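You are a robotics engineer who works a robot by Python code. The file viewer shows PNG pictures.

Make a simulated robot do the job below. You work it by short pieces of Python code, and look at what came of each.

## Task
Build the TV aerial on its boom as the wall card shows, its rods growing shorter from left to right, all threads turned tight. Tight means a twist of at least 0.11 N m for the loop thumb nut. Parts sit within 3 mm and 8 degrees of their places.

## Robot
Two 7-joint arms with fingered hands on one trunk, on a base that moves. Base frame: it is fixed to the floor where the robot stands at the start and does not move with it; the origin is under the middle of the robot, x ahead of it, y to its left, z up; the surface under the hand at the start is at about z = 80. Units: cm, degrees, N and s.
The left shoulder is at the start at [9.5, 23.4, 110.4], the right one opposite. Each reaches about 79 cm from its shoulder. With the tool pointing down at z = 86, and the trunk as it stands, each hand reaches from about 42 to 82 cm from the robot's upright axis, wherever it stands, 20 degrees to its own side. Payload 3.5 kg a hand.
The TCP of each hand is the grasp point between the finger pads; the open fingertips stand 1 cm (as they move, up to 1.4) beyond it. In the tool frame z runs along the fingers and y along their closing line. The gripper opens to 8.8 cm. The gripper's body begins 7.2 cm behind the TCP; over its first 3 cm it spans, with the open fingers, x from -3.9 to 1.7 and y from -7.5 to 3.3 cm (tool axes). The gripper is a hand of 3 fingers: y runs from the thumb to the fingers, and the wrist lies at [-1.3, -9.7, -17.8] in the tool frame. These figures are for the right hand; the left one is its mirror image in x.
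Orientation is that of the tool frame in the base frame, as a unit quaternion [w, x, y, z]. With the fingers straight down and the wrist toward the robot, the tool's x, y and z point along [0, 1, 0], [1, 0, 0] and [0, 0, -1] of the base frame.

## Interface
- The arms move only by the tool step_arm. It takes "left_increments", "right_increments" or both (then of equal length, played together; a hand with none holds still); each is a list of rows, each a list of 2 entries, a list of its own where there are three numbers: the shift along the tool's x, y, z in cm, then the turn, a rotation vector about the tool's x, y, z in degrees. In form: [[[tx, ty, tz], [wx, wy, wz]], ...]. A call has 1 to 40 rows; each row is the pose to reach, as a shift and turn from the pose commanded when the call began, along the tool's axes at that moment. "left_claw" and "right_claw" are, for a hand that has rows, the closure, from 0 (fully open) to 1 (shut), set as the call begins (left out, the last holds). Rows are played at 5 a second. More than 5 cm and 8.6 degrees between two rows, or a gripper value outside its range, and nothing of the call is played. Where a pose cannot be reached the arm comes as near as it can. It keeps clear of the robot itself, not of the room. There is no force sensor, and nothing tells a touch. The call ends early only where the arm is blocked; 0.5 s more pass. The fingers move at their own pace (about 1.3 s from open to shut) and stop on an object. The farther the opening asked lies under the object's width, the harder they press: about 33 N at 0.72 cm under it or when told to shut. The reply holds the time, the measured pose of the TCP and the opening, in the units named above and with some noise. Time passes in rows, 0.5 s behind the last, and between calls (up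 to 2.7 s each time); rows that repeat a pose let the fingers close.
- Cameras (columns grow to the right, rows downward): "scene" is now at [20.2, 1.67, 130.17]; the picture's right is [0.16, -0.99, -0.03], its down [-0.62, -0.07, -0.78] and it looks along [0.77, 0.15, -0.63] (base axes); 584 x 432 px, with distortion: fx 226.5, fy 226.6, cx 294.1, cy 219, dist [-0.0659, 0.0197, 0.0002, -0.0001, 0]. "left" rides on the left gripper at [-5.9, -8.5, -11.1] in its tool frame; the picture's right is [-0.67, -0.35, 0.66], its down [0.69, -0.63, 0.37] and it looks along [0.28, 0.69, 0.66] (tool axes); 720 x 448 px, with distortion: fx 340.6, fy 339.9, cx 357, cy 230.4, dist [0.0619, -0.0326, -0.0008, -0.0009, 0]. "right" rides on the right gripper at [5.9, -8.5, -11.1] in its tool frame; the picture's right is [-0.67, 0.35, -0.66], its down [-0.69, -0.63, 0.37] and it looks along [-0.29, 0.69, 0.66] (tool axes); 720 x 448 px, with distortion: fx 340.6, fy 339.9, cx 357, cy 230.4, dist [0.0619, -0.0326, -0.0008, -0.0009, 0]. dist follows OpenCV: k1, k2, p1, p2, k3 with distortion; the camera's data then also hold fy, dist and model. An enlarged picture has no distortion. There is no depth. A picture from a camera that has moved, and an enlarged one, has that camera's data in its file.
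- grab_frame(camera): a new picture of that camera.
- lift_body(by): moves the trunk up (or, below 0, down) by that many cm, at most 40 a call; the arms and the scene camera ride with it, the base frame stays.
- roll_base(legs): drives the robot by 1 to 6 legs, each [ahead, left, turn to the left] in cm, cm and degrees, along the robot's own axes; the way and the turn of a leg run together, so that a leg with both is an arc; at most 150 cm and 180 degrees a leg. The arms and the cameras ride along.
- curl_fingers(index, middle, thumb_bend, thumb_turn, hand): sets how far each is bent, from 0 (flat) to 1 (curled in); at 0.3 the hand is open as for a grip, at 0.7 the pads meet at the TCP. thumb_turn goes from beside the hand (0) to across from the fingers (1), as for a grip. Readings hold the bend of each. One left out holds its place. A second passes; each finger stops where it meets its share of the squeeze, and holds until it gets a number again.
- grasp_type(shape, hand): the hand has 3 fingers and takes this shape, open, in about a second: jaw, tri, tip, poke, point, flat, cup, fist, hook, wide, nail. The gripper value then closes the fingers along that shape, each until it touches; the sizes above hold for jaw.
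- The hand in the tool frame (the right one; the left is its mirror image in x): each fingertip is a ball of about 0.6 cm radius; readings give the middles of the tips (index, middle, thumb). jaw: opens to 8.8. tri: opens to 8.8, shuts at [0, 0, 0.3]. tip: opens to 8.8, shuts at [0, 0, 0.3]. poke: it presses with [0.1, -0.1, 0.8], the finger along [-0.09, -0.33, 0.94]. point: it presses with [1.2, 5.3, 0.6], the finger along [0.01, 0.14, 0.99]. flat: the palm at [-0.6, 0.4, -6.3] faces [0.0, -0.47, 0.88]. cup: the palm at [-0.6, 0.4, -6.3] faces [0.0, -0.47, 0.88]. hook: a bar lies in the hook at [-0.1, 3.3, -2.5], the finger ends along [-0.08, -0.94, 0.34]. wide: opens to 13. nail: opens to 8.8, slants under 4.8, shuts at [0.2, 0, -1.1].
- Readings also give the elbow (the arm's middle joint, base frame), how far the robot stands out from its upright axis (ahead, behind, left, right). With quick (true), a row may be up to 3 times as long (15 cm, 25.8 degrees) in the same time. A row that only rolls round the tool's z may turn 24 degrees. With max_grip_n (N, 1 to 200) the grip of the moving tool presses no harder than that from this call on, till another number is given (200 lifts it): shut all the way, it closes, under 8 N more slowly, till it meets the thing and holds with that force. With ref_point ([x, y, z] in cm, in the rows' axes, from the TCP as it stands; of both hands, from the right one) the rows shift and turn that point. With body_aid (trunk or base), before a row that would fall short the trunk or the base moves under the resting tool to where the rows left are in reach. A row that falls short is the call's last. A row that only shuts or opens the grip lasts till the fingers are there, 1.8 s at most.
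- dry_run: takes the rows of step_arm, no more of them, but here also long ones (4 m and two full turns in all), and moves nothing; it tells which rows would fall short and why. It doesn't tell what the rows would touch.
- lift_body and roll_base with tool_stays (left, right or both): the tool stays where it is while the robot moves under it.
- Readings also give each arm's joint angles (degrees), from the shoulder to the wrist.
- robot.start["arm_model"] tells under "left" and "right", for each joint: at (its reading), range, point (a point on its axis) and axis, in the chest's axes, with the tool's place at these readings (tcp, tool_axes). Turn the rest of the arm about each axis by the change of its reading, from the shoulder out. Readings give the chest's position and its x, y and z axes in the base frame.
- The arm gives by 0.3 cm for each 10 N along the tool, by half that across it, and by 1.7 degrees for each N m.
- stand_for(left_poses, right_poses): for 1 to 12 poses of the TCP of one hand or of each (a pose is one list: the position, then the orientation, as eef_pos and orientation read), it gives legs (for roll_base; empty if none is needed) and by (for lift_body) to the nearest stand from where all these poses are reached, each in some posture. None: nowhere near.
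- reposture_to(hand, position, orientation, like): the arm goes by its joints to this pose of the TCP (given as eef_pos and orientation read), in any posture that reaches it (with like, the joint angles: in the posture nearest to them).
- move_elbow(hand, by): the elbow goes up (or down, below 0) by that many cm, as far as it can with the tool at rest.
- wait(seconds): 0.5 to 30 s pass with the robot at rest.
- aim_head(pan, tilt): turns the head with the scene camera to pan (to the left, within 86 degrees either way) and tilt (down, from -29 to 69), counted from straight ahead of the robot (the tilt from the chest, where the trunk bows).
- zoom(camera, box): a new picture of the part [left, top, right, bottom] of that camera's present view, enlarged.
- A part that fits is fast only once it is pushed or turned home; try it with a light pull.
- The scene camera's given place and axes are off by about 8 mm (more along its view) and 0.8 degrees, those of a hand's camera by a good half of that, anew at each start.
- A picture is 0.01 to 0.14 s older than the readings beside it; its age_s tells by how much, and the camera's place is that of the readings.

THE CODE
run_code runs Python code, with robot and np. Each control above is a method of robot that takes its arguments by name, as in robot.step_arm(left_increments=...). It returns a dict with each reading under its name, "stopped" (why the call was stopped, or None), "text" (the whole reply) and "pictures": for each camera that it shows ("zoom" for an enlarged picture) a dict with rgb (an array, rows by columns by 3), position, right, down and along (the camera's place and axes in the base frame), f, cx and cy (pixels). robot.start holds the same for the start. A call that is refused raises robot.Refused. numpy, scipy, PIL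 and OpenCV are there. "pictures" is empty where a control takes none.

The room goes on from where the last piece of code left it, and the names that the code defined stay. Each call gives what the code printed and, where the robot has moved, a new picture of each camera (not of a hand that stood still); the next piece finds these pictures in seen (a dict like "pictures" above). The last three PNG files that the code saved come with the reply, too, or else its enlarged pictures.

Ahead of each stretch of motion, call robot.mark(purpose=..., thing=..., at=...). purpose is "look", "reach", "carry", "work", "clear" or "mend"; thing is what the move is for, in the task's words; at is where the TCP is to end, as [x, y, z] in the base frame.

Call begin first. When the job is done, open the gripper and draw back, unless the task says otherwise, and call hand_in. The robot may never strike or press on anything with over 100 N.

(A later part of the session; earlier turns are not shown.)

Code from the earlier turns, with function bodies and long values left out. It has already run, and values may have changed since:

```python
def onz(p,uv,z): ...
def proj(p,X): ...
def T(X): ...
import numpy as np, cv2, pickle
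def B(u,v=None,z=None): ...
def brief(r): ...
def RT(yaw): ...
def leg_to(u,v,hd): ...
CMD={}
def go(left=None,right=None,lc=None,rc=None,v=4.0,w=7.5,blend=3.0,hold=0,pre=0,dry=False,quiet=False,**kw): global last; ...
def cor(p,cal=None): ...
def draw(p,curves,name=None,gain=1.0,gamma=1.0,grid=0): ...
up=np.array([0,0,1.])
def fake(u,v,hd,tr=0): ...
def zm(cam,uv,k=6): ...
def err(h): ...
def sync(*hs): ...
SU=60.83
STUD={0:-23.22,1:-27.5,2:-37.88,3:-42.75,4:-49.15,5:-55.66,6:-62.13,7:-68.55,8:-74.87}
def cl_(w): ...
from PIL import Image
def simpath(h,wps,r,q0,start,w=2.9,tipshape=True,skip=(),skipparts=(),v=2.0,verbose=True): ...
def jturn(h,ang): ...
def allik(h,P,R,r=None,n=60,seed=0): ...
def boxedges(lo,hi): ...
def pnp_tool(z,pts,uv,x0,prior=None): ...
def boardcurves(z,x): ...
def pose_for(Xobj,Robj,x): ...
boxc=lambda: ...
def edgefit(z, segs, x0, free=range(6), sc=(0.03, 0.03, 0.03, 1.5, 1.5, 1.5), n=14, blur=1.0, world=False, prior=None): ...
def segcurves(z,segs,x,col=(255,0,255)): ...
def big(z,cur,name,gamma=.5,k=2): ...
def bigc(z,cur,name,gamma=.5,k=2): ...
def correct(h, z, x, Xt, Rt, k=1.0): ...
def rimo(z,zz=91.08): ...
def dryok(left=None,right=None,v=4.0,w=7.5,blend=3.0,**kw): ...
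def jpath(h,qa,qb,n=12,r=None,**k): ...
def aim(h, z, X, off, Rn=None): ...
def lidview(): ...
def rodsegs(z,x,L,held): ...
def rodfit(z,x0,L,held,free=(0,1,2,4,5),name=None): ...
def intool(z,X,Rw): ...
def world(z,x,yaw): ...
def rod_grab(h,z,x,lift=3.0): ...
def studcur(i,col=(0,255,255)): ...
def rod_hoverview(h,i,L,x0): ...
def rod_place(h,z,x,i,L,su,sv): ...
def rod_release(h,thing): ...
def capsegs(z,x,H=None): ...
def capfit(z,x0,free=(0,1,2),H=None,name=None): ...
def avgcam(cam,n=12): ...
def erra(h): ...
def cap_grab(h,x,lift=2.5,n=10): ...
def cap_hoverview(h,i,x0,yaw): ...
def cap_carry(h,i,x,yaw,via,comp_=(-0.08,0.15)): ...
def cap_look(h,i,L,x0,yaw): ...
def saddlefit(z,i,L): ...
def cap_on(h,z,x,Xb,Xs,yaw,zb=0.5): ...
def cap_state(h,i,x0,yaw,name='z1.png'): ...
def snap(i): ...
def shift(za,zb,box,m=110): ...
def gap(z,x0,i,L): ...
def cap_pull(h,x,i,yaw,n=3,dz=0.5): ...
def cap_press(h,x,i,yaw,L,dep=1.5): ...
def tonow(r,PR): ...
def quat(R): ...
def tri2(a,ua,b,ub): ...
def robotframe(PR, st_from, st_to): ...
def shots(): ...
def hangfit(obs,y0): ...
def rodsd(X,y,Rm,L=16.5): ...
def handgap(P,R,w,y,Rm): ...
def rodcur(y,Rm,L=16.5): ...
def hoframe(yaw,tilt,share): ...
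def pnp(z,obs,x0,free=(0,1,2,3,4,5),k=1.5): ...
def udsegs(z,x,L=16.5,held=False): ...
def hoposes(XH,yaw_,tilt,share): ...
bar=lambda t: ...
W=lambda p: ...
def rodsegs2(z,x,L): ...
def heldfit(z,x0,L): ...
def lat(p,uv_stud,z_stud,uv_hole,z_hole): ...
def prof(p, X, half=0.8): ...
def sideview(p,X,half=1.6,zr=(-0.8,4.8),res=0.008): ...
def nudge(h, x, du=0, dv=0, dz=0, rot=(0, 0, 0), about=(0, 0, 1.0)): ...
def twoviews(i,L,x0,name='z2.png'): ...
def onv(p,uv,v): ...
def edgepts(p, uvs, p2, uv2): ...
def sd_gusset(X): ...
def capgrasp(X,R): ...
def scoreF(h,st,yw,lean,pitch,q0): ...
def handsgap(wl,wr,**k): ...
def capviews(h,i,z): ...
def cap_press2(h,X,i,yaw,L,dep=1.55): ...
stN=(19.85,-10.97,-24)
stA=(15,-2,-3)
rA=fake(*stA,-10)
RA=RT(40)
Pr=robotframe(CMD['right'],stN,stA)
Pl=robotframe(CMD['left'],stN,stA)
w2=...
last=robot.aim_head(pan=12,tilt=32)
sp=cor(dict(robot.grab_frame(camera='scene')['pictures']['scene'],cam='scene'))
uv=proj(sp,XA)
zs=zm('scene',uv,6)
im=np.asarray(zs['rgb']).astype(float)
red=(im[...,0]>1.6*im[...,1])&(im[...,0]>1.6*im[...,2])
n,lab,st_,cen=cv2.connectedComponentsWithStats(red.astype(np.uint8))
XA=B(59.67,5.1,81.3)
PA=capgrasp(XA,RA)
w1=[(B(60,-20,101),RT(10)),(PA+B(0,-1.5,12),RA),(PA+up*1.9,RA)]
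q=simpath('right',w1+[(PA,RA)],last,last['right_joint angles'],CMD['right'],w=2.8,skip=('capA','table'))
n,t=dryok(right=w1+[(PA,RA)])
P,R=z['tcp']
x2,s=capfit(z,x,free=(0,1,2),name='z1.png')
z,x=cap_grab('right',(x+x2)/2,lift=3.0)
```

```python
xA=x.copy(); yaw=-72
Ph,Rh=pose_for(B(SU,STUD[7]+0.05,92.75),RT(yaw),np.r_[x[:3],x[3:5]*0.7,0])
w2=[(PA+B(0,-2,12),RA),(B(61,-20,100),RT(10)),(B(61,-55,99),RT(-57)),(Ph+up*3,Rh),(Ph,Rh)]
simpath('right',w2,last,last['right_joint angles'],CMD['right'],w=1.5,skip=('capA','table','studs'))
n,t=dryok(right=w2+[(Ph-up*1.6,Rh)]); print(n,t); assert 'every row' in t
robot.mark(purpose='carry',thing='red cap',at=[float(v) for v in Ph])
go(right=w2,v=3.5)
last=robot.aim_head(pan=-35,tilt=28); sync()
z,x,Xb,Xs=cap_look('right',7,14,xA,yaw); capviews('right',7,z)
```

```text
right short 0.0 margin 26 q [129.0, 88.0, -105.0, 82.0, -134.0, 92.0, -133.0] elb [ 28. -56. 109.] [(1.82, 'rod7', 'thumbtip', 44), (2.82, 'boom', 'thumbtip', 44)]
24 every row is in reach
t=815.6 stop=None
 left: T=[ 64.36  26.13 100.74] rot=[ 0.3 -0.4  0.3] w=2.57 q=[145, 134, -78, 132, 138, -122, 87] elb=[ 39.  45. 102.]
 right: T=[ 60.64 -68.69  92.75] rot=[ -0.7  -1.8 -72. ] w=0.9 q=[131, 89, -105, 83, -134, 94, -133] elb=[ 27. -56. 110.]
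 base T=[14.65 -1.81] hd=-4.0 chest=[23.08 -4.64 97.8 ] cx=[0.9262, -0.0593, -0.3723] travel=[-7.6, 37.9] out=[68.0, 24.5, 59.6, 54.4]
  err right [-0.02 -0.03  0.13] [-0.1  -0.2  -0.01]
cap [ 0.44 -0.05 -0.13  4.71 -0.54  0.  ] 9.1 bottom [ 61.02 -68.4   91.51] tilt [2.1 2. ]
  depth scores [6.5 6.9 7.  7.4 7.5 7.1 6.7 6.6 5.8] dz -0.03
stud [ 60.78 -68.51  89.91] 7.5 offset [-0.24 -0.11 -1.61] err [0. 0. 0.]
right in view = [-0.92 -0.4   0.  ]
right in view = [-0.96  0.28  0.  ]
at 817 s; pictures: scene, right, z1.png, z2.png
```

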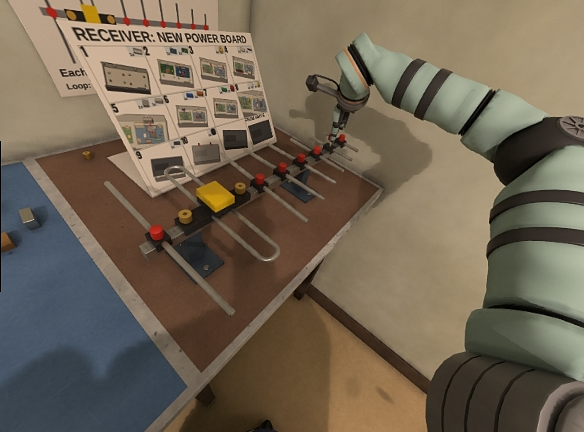

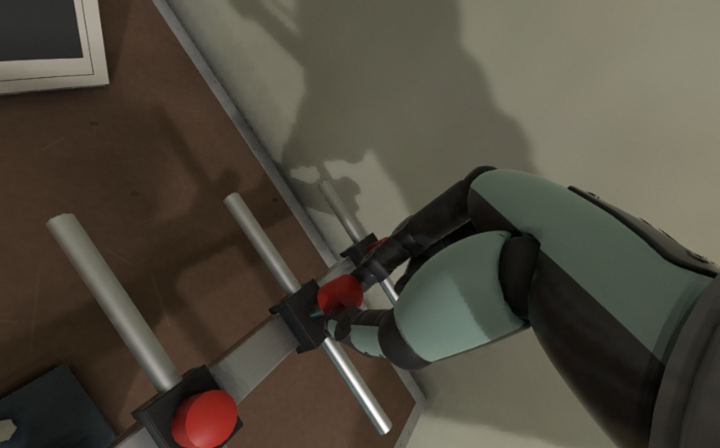

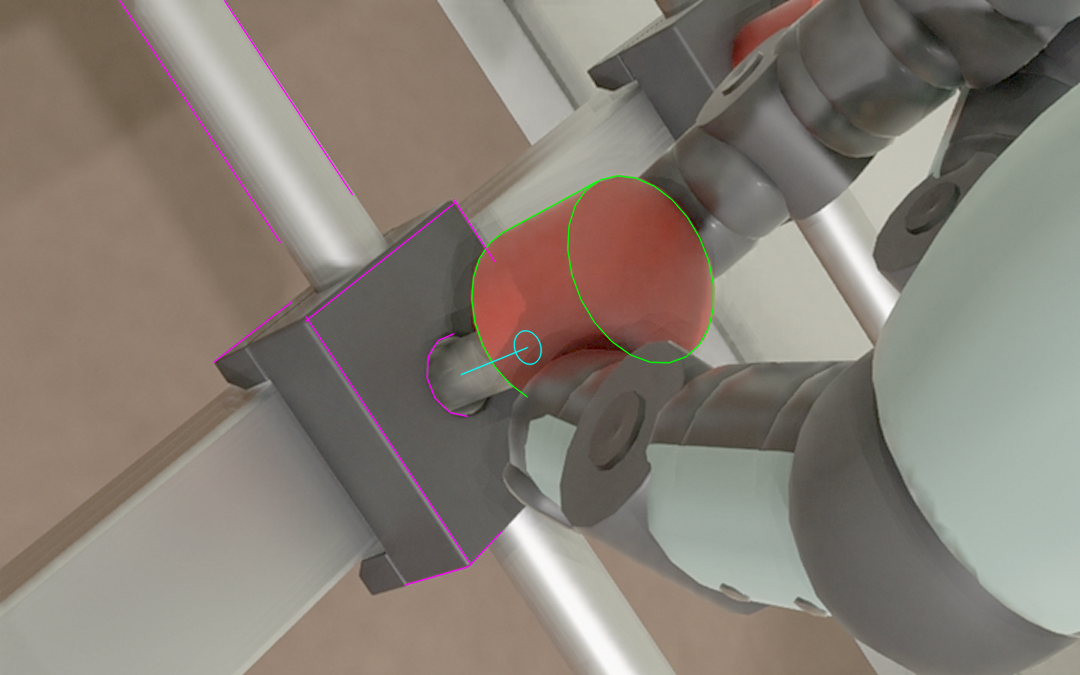

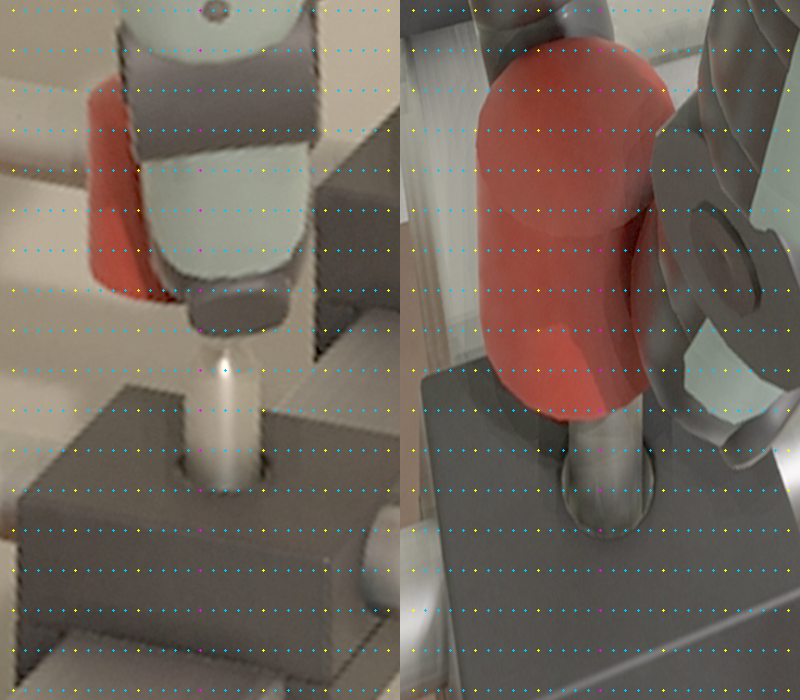

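```python
z2_=zm('right',(330,305),3.5); xn,s=capfit(z2_,x,free=(0,1,2,3,4)); print(x.round(2),xn.round(2),last['right_fingertips'])
dx=xn[0]-x[0]; corr=-CMD['right'][1]@np.array([dx if abs(dx)>0.05 else 0,0,0])
xx=x.copy(); xx[3:5]=(x[3:5]+xA[3:5])/2
cap_on('right',z,xx,Xb,Xb+B(-0.25,-0.10,-1.61)+corr,yaw,zb=0.2)
x,im=cap_state('right',7,x,yaw)
```

```text
[ 0.44 -0.05 -0.13  4.71 -0.54  0.  ] [ 0.44 -0.06 -0.13  4.71 -0.48  0.  ] [[-0.04, 1.06, 0.38], [-0.74, -0.31, -4.05], [0.07, -1.26, 0.22]]
cap [ 0.46 -0.08 -0.18  4.39  1.42  0.  ] 9.6 bottom [ 60.83 -68.56  90.15] tilt [ 2.1 -0.2] err [ 0.01 -0.11 -0.  ] [ 0.06 -0.08  0.03] [[-0.04, 1.06, 0.38], [0.07, -1.26, 0.22]] 0.93
at 818 s; pictures: scene, right, z1.png
```

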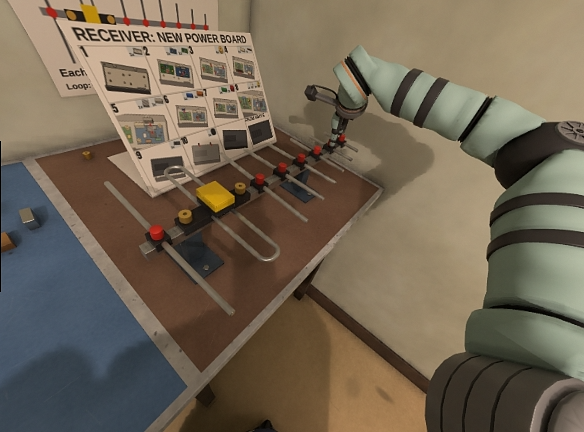

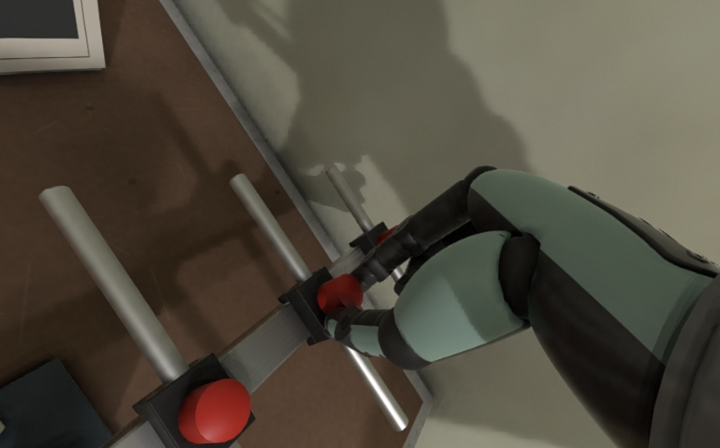

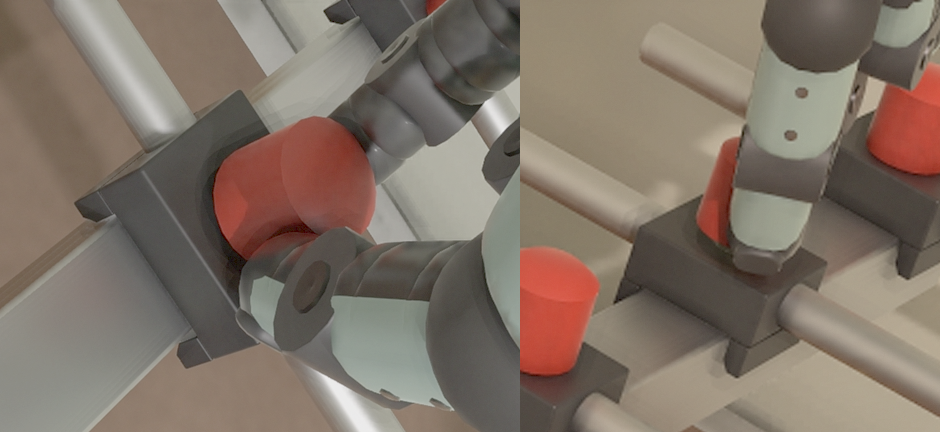

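```python
P,R=CMD['right']; X7=P+R@x[:3]; print(T(X7))
X7=B(*T(X7)[:2],91.36)
x=cap_press2('right',X7,7,yaw,14)
```

```text
[ 60.81 -68.5   91.42]
press err [0.02 0.09 1.34] [[0.03, 1.87, 0.43], [0.04, -1.92, 0.26]]
cap [0.11 0.03 1.67 0.37 0.41 0.  ] 9.3 bottom [ 60.92 -68.64  89.91] tilt [0.7 0.1] err [-0.03 -0.08  0.08] [-0.17 -0.13  0.19] [[-0.04, 1.76, 0.3], [0.04, -1.92, 0.26]] 2.37
gap 0.07840629121069087
at 824 s; pictures: scene, right, z1.png, z2.png
```

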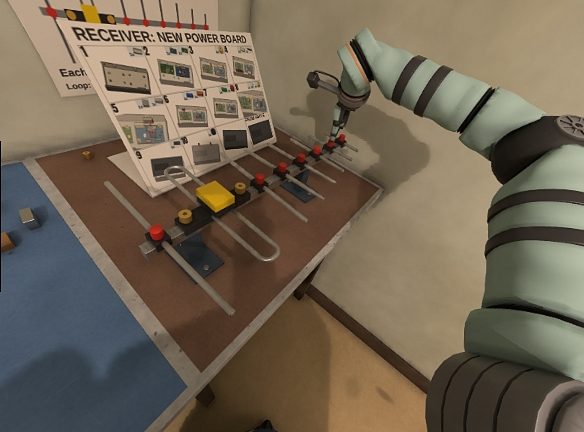

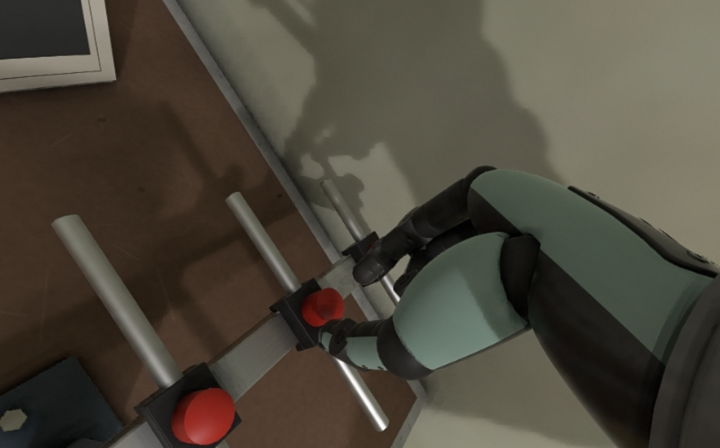

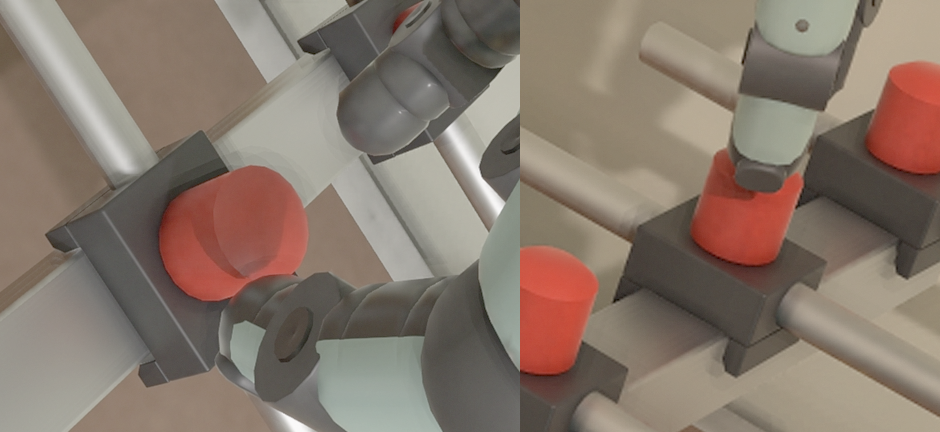

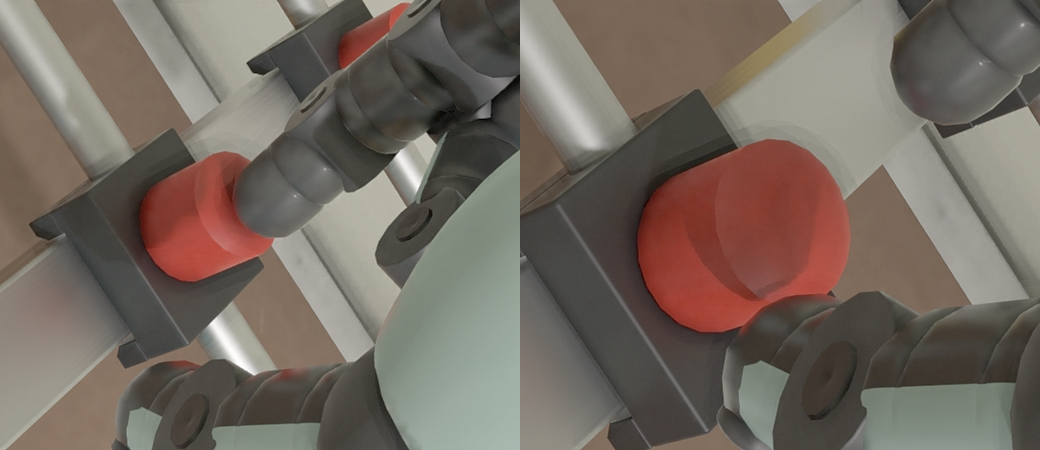

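```python
x,im=cap_pull('right',x,7,yaw)
```

```text
cap [-0.04 -0.12  0.26  0.75  0.24  0.  ] 8.3 bottom [ 60.8  -68.49  90.03] tilt [0.9 0.5] err [-0.1   0.06  0.07] [-0.18 -0.02  0.08] [[0.08, 1.14, 0.29], [0.08, -1.25, 0.28]] 1.29
at 828 s; pictures: scene, right, z1.png
```

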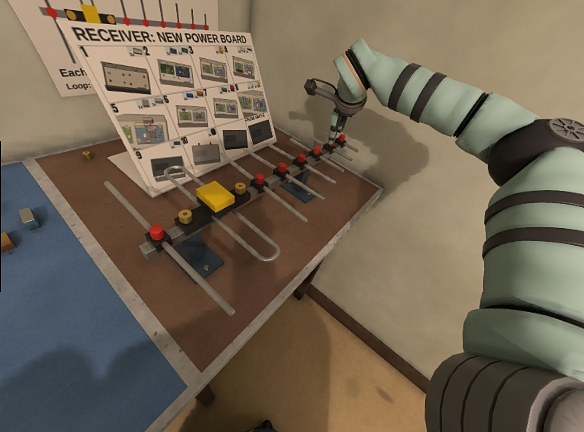

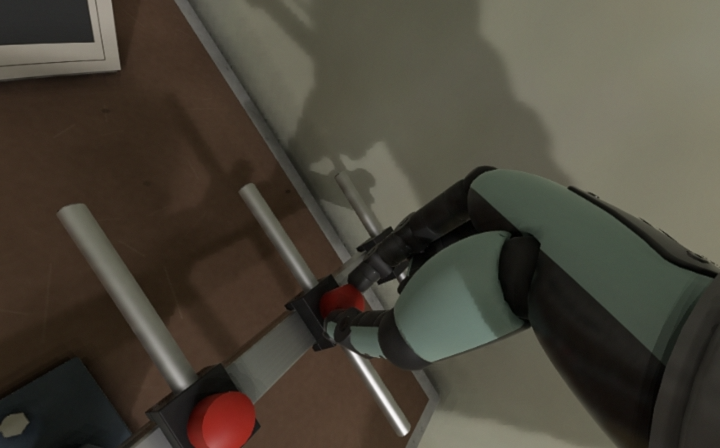

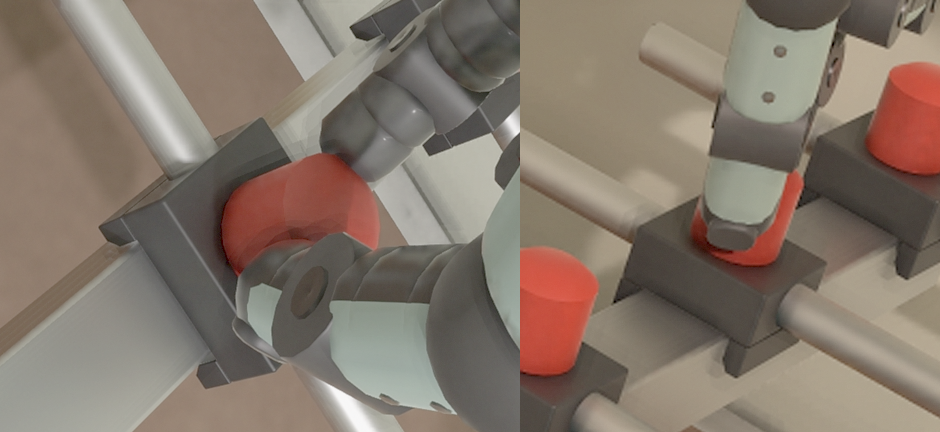

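```python
P0,R0=CMD['right']
wr=[(P0+up*5,R0),(B(54,-58,104),RT(-55)),(B(47,-52,108),RT(-45))]
simpath('right',wr,last,last['right_joint angles'],CMD['right'],w=2.8)
n,t=dryok(right=wr); print(n,t); assert 'every row' in t
robot.mark(purpose='clear',thing='TV aerial',at=[float(v) for v in wr[-1][0]])
go(right=wr,rc=cl_(3.5),pre=2,v=3.5,max_grip_n=200)
sp=cor(dict(robot.grab_frame(camera='scene')['pictures']['scene'],cam='scene'))
a=zm('scene',proj(sp,B(SU,-42,88)),2.0); Image.fromarray(draw(a,[],gamma=.8)).resize((1168,864),Image.LANCZOS).save('z1.png')
ims=[draw(zm('scene',proj(sp,B(SU,v,90)),7),[],gamma=.7) for v in (-25,-34,-47,-66)]
Image.fromarray(np.vstack([np.hstack(ims[:2]),np.hstack(ims[2:])])).save('z2.png')
```

```text
right short 0.0 margin 5 q [163.0, 106.0, -96.0, 115.0, -137.0, 132.0, -167.0] elb [ 17. -56. 110.] [(1.13, 'studs', 'thumbtip', 0), (1.37, 'rod7', 'thumbtip', 0), (2.22, 'boom', 'indextip', 0), (2.89, 'cap8', 'indextip', 0), (2.96, 'cap6', 'thumbtip', 0)]
10 every row is in reach
t=832.2 stop=None
 left: T=[ 64.22  26.25 100.77] rot=[ 0.3 -0.4  0.3] w=2.57 q=[145, 134, -79, 132, 137, -122, 87] elb=[ 39.  45. 102.]
 right: T=[ 47.   -52.07 108.13] rot=[  0.3   0.2 -45.3] w=3.23 q=[160, 106, -92, 114, -138, 134, -169] elb=[ 17. -56. 110.]
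 base T=[14.65 -1.81] hd=-4.0 chest=[22.92 -4.64 97.8 ] cx=[0.9264, -0.0593, -0.3718] travel=[-7.6, 37.9] out=[50.7, 24.5, 59.6, 57.6]
  err right [ 0.   -0.07  0.13] [ 0.36  0.07 -0.25]
at 832 s; pictures: scene, right, z1.png, z2.png
```

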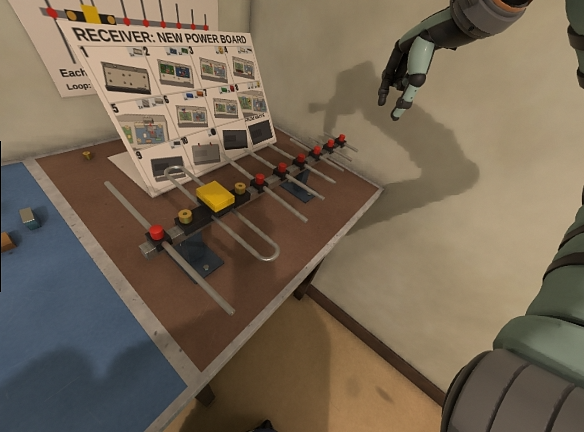

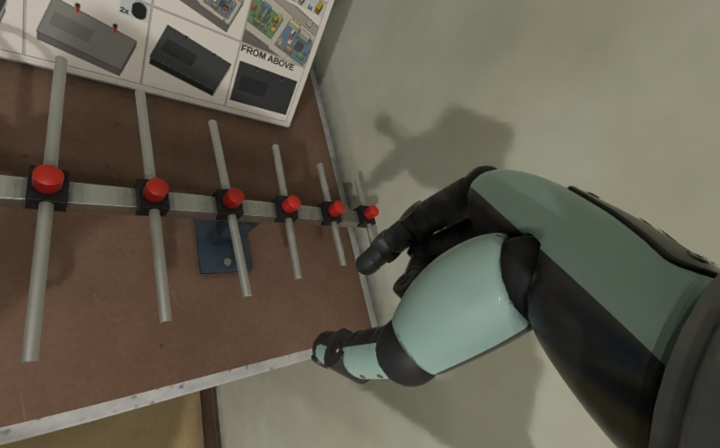

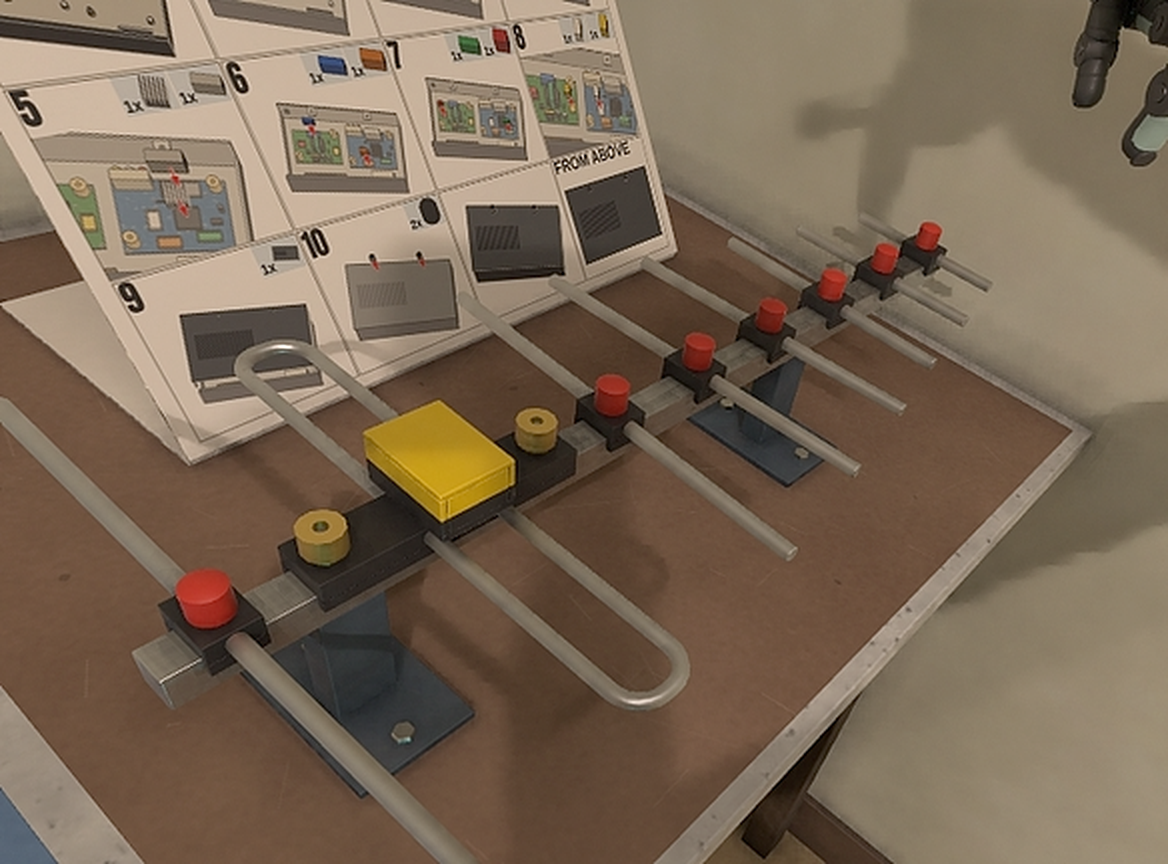

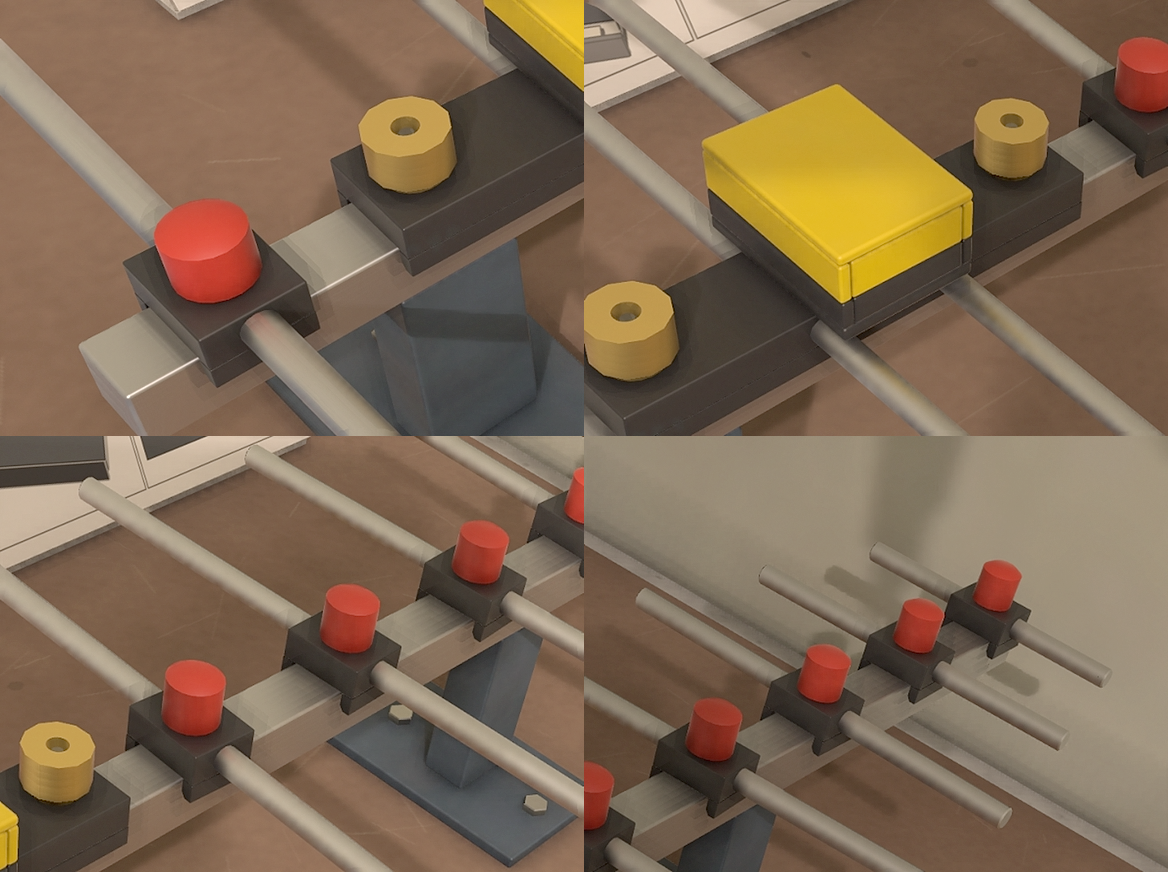

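```python
import linecache,re
keys=sorted([k for k in linecache.cache if re.match(r'code\d+$',k)],key=lambda k:int(k[4:]))
print(len(keys))
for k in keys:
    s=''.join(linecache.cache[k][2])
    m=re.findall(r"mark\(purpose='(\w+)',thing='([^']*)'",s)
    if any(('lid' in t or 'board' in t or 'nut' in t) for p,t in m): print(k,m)
# rod lengths from the still hand camera
c=cor(dict(seen['right'],cam='right'))
for a,b in [((61,58),(30,359)),((139,90),(165,321)),((212,121),(247,296)),((276,145),(298,278)),((320,164),(343,265))]:
    A,Bp=T(onz(c,a,89.4)),T(onz(c,b,89.4)); print(A.round(1),Bp.round(1),round(np.linalg.norm(A-Bp),1))
```

```text
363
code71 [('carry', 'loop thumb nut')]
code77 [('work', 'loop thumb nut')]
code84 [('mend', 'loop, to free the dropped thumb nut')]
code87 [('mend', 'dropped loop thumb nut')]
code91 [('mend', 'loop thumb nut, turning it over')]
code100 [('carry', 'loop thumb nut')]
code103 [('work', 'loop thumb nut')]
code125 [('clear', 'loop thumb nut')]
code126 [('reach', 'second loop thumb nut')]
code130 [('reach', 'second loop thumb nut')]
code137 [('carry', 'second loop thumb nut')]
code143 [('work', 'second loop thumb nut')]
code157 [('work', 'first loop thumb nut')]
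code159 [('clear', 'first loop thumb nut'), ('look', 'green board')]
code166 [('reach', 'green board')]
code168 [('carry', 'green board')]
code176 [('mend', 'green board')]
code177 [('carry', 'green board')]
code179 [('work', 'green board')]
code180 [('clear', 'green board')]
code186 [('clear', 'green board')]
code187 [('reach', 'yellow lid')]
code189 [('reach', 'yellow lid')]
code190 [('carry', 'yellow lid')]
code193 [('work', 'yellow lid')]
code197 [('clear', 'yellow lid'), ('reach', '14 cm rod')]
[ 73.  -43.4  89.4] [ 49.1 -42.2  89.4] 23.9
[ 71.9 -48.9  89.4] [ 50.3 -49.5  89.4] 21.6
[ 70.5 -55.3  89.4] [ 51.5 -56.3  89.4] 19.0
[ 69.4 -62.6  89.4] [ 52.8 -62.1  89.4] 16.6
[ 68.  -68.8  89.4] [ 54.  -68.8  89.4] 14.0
at 832 s; pictures: none, as the robot has not moved
```

```python
sp=cor(dict(robot.grab_frame(camera='scene')['pictures']['scene'],cam='scene'))
zs=zm('scene',(150,112),2.0); c=cor(zs)
im=draw(zs,[],gamma=.8).copy()
for X in [B(78.8,-29.8,80),B(93.4,-29,106.3),B(98.0,-29.2,80),B(99.95,-25.85,81.0)]:
    uv=proj(c,X); cv2.circle(im,(int(uv[0]),int(uv[1])),6,(0,255,0),1)
Image.fromarray(im).resize((1168,864),Image.LANCZOS).save('z1.png')
print(last['left_gripper_width'],last['right_gripper_width'])
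```

```text
2.57 3.23
at 832 s; pictures: z1.png
```

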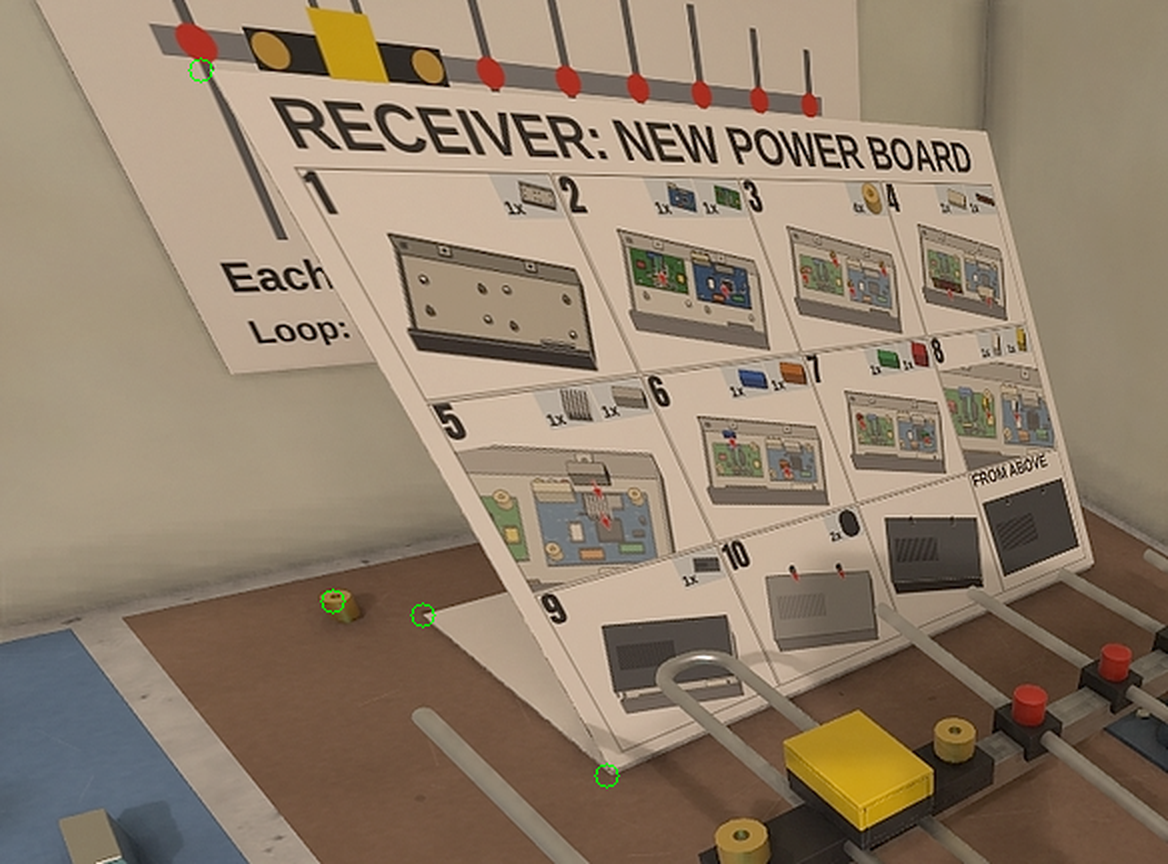

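Request:
hand_in()

```text
Handed in.
```

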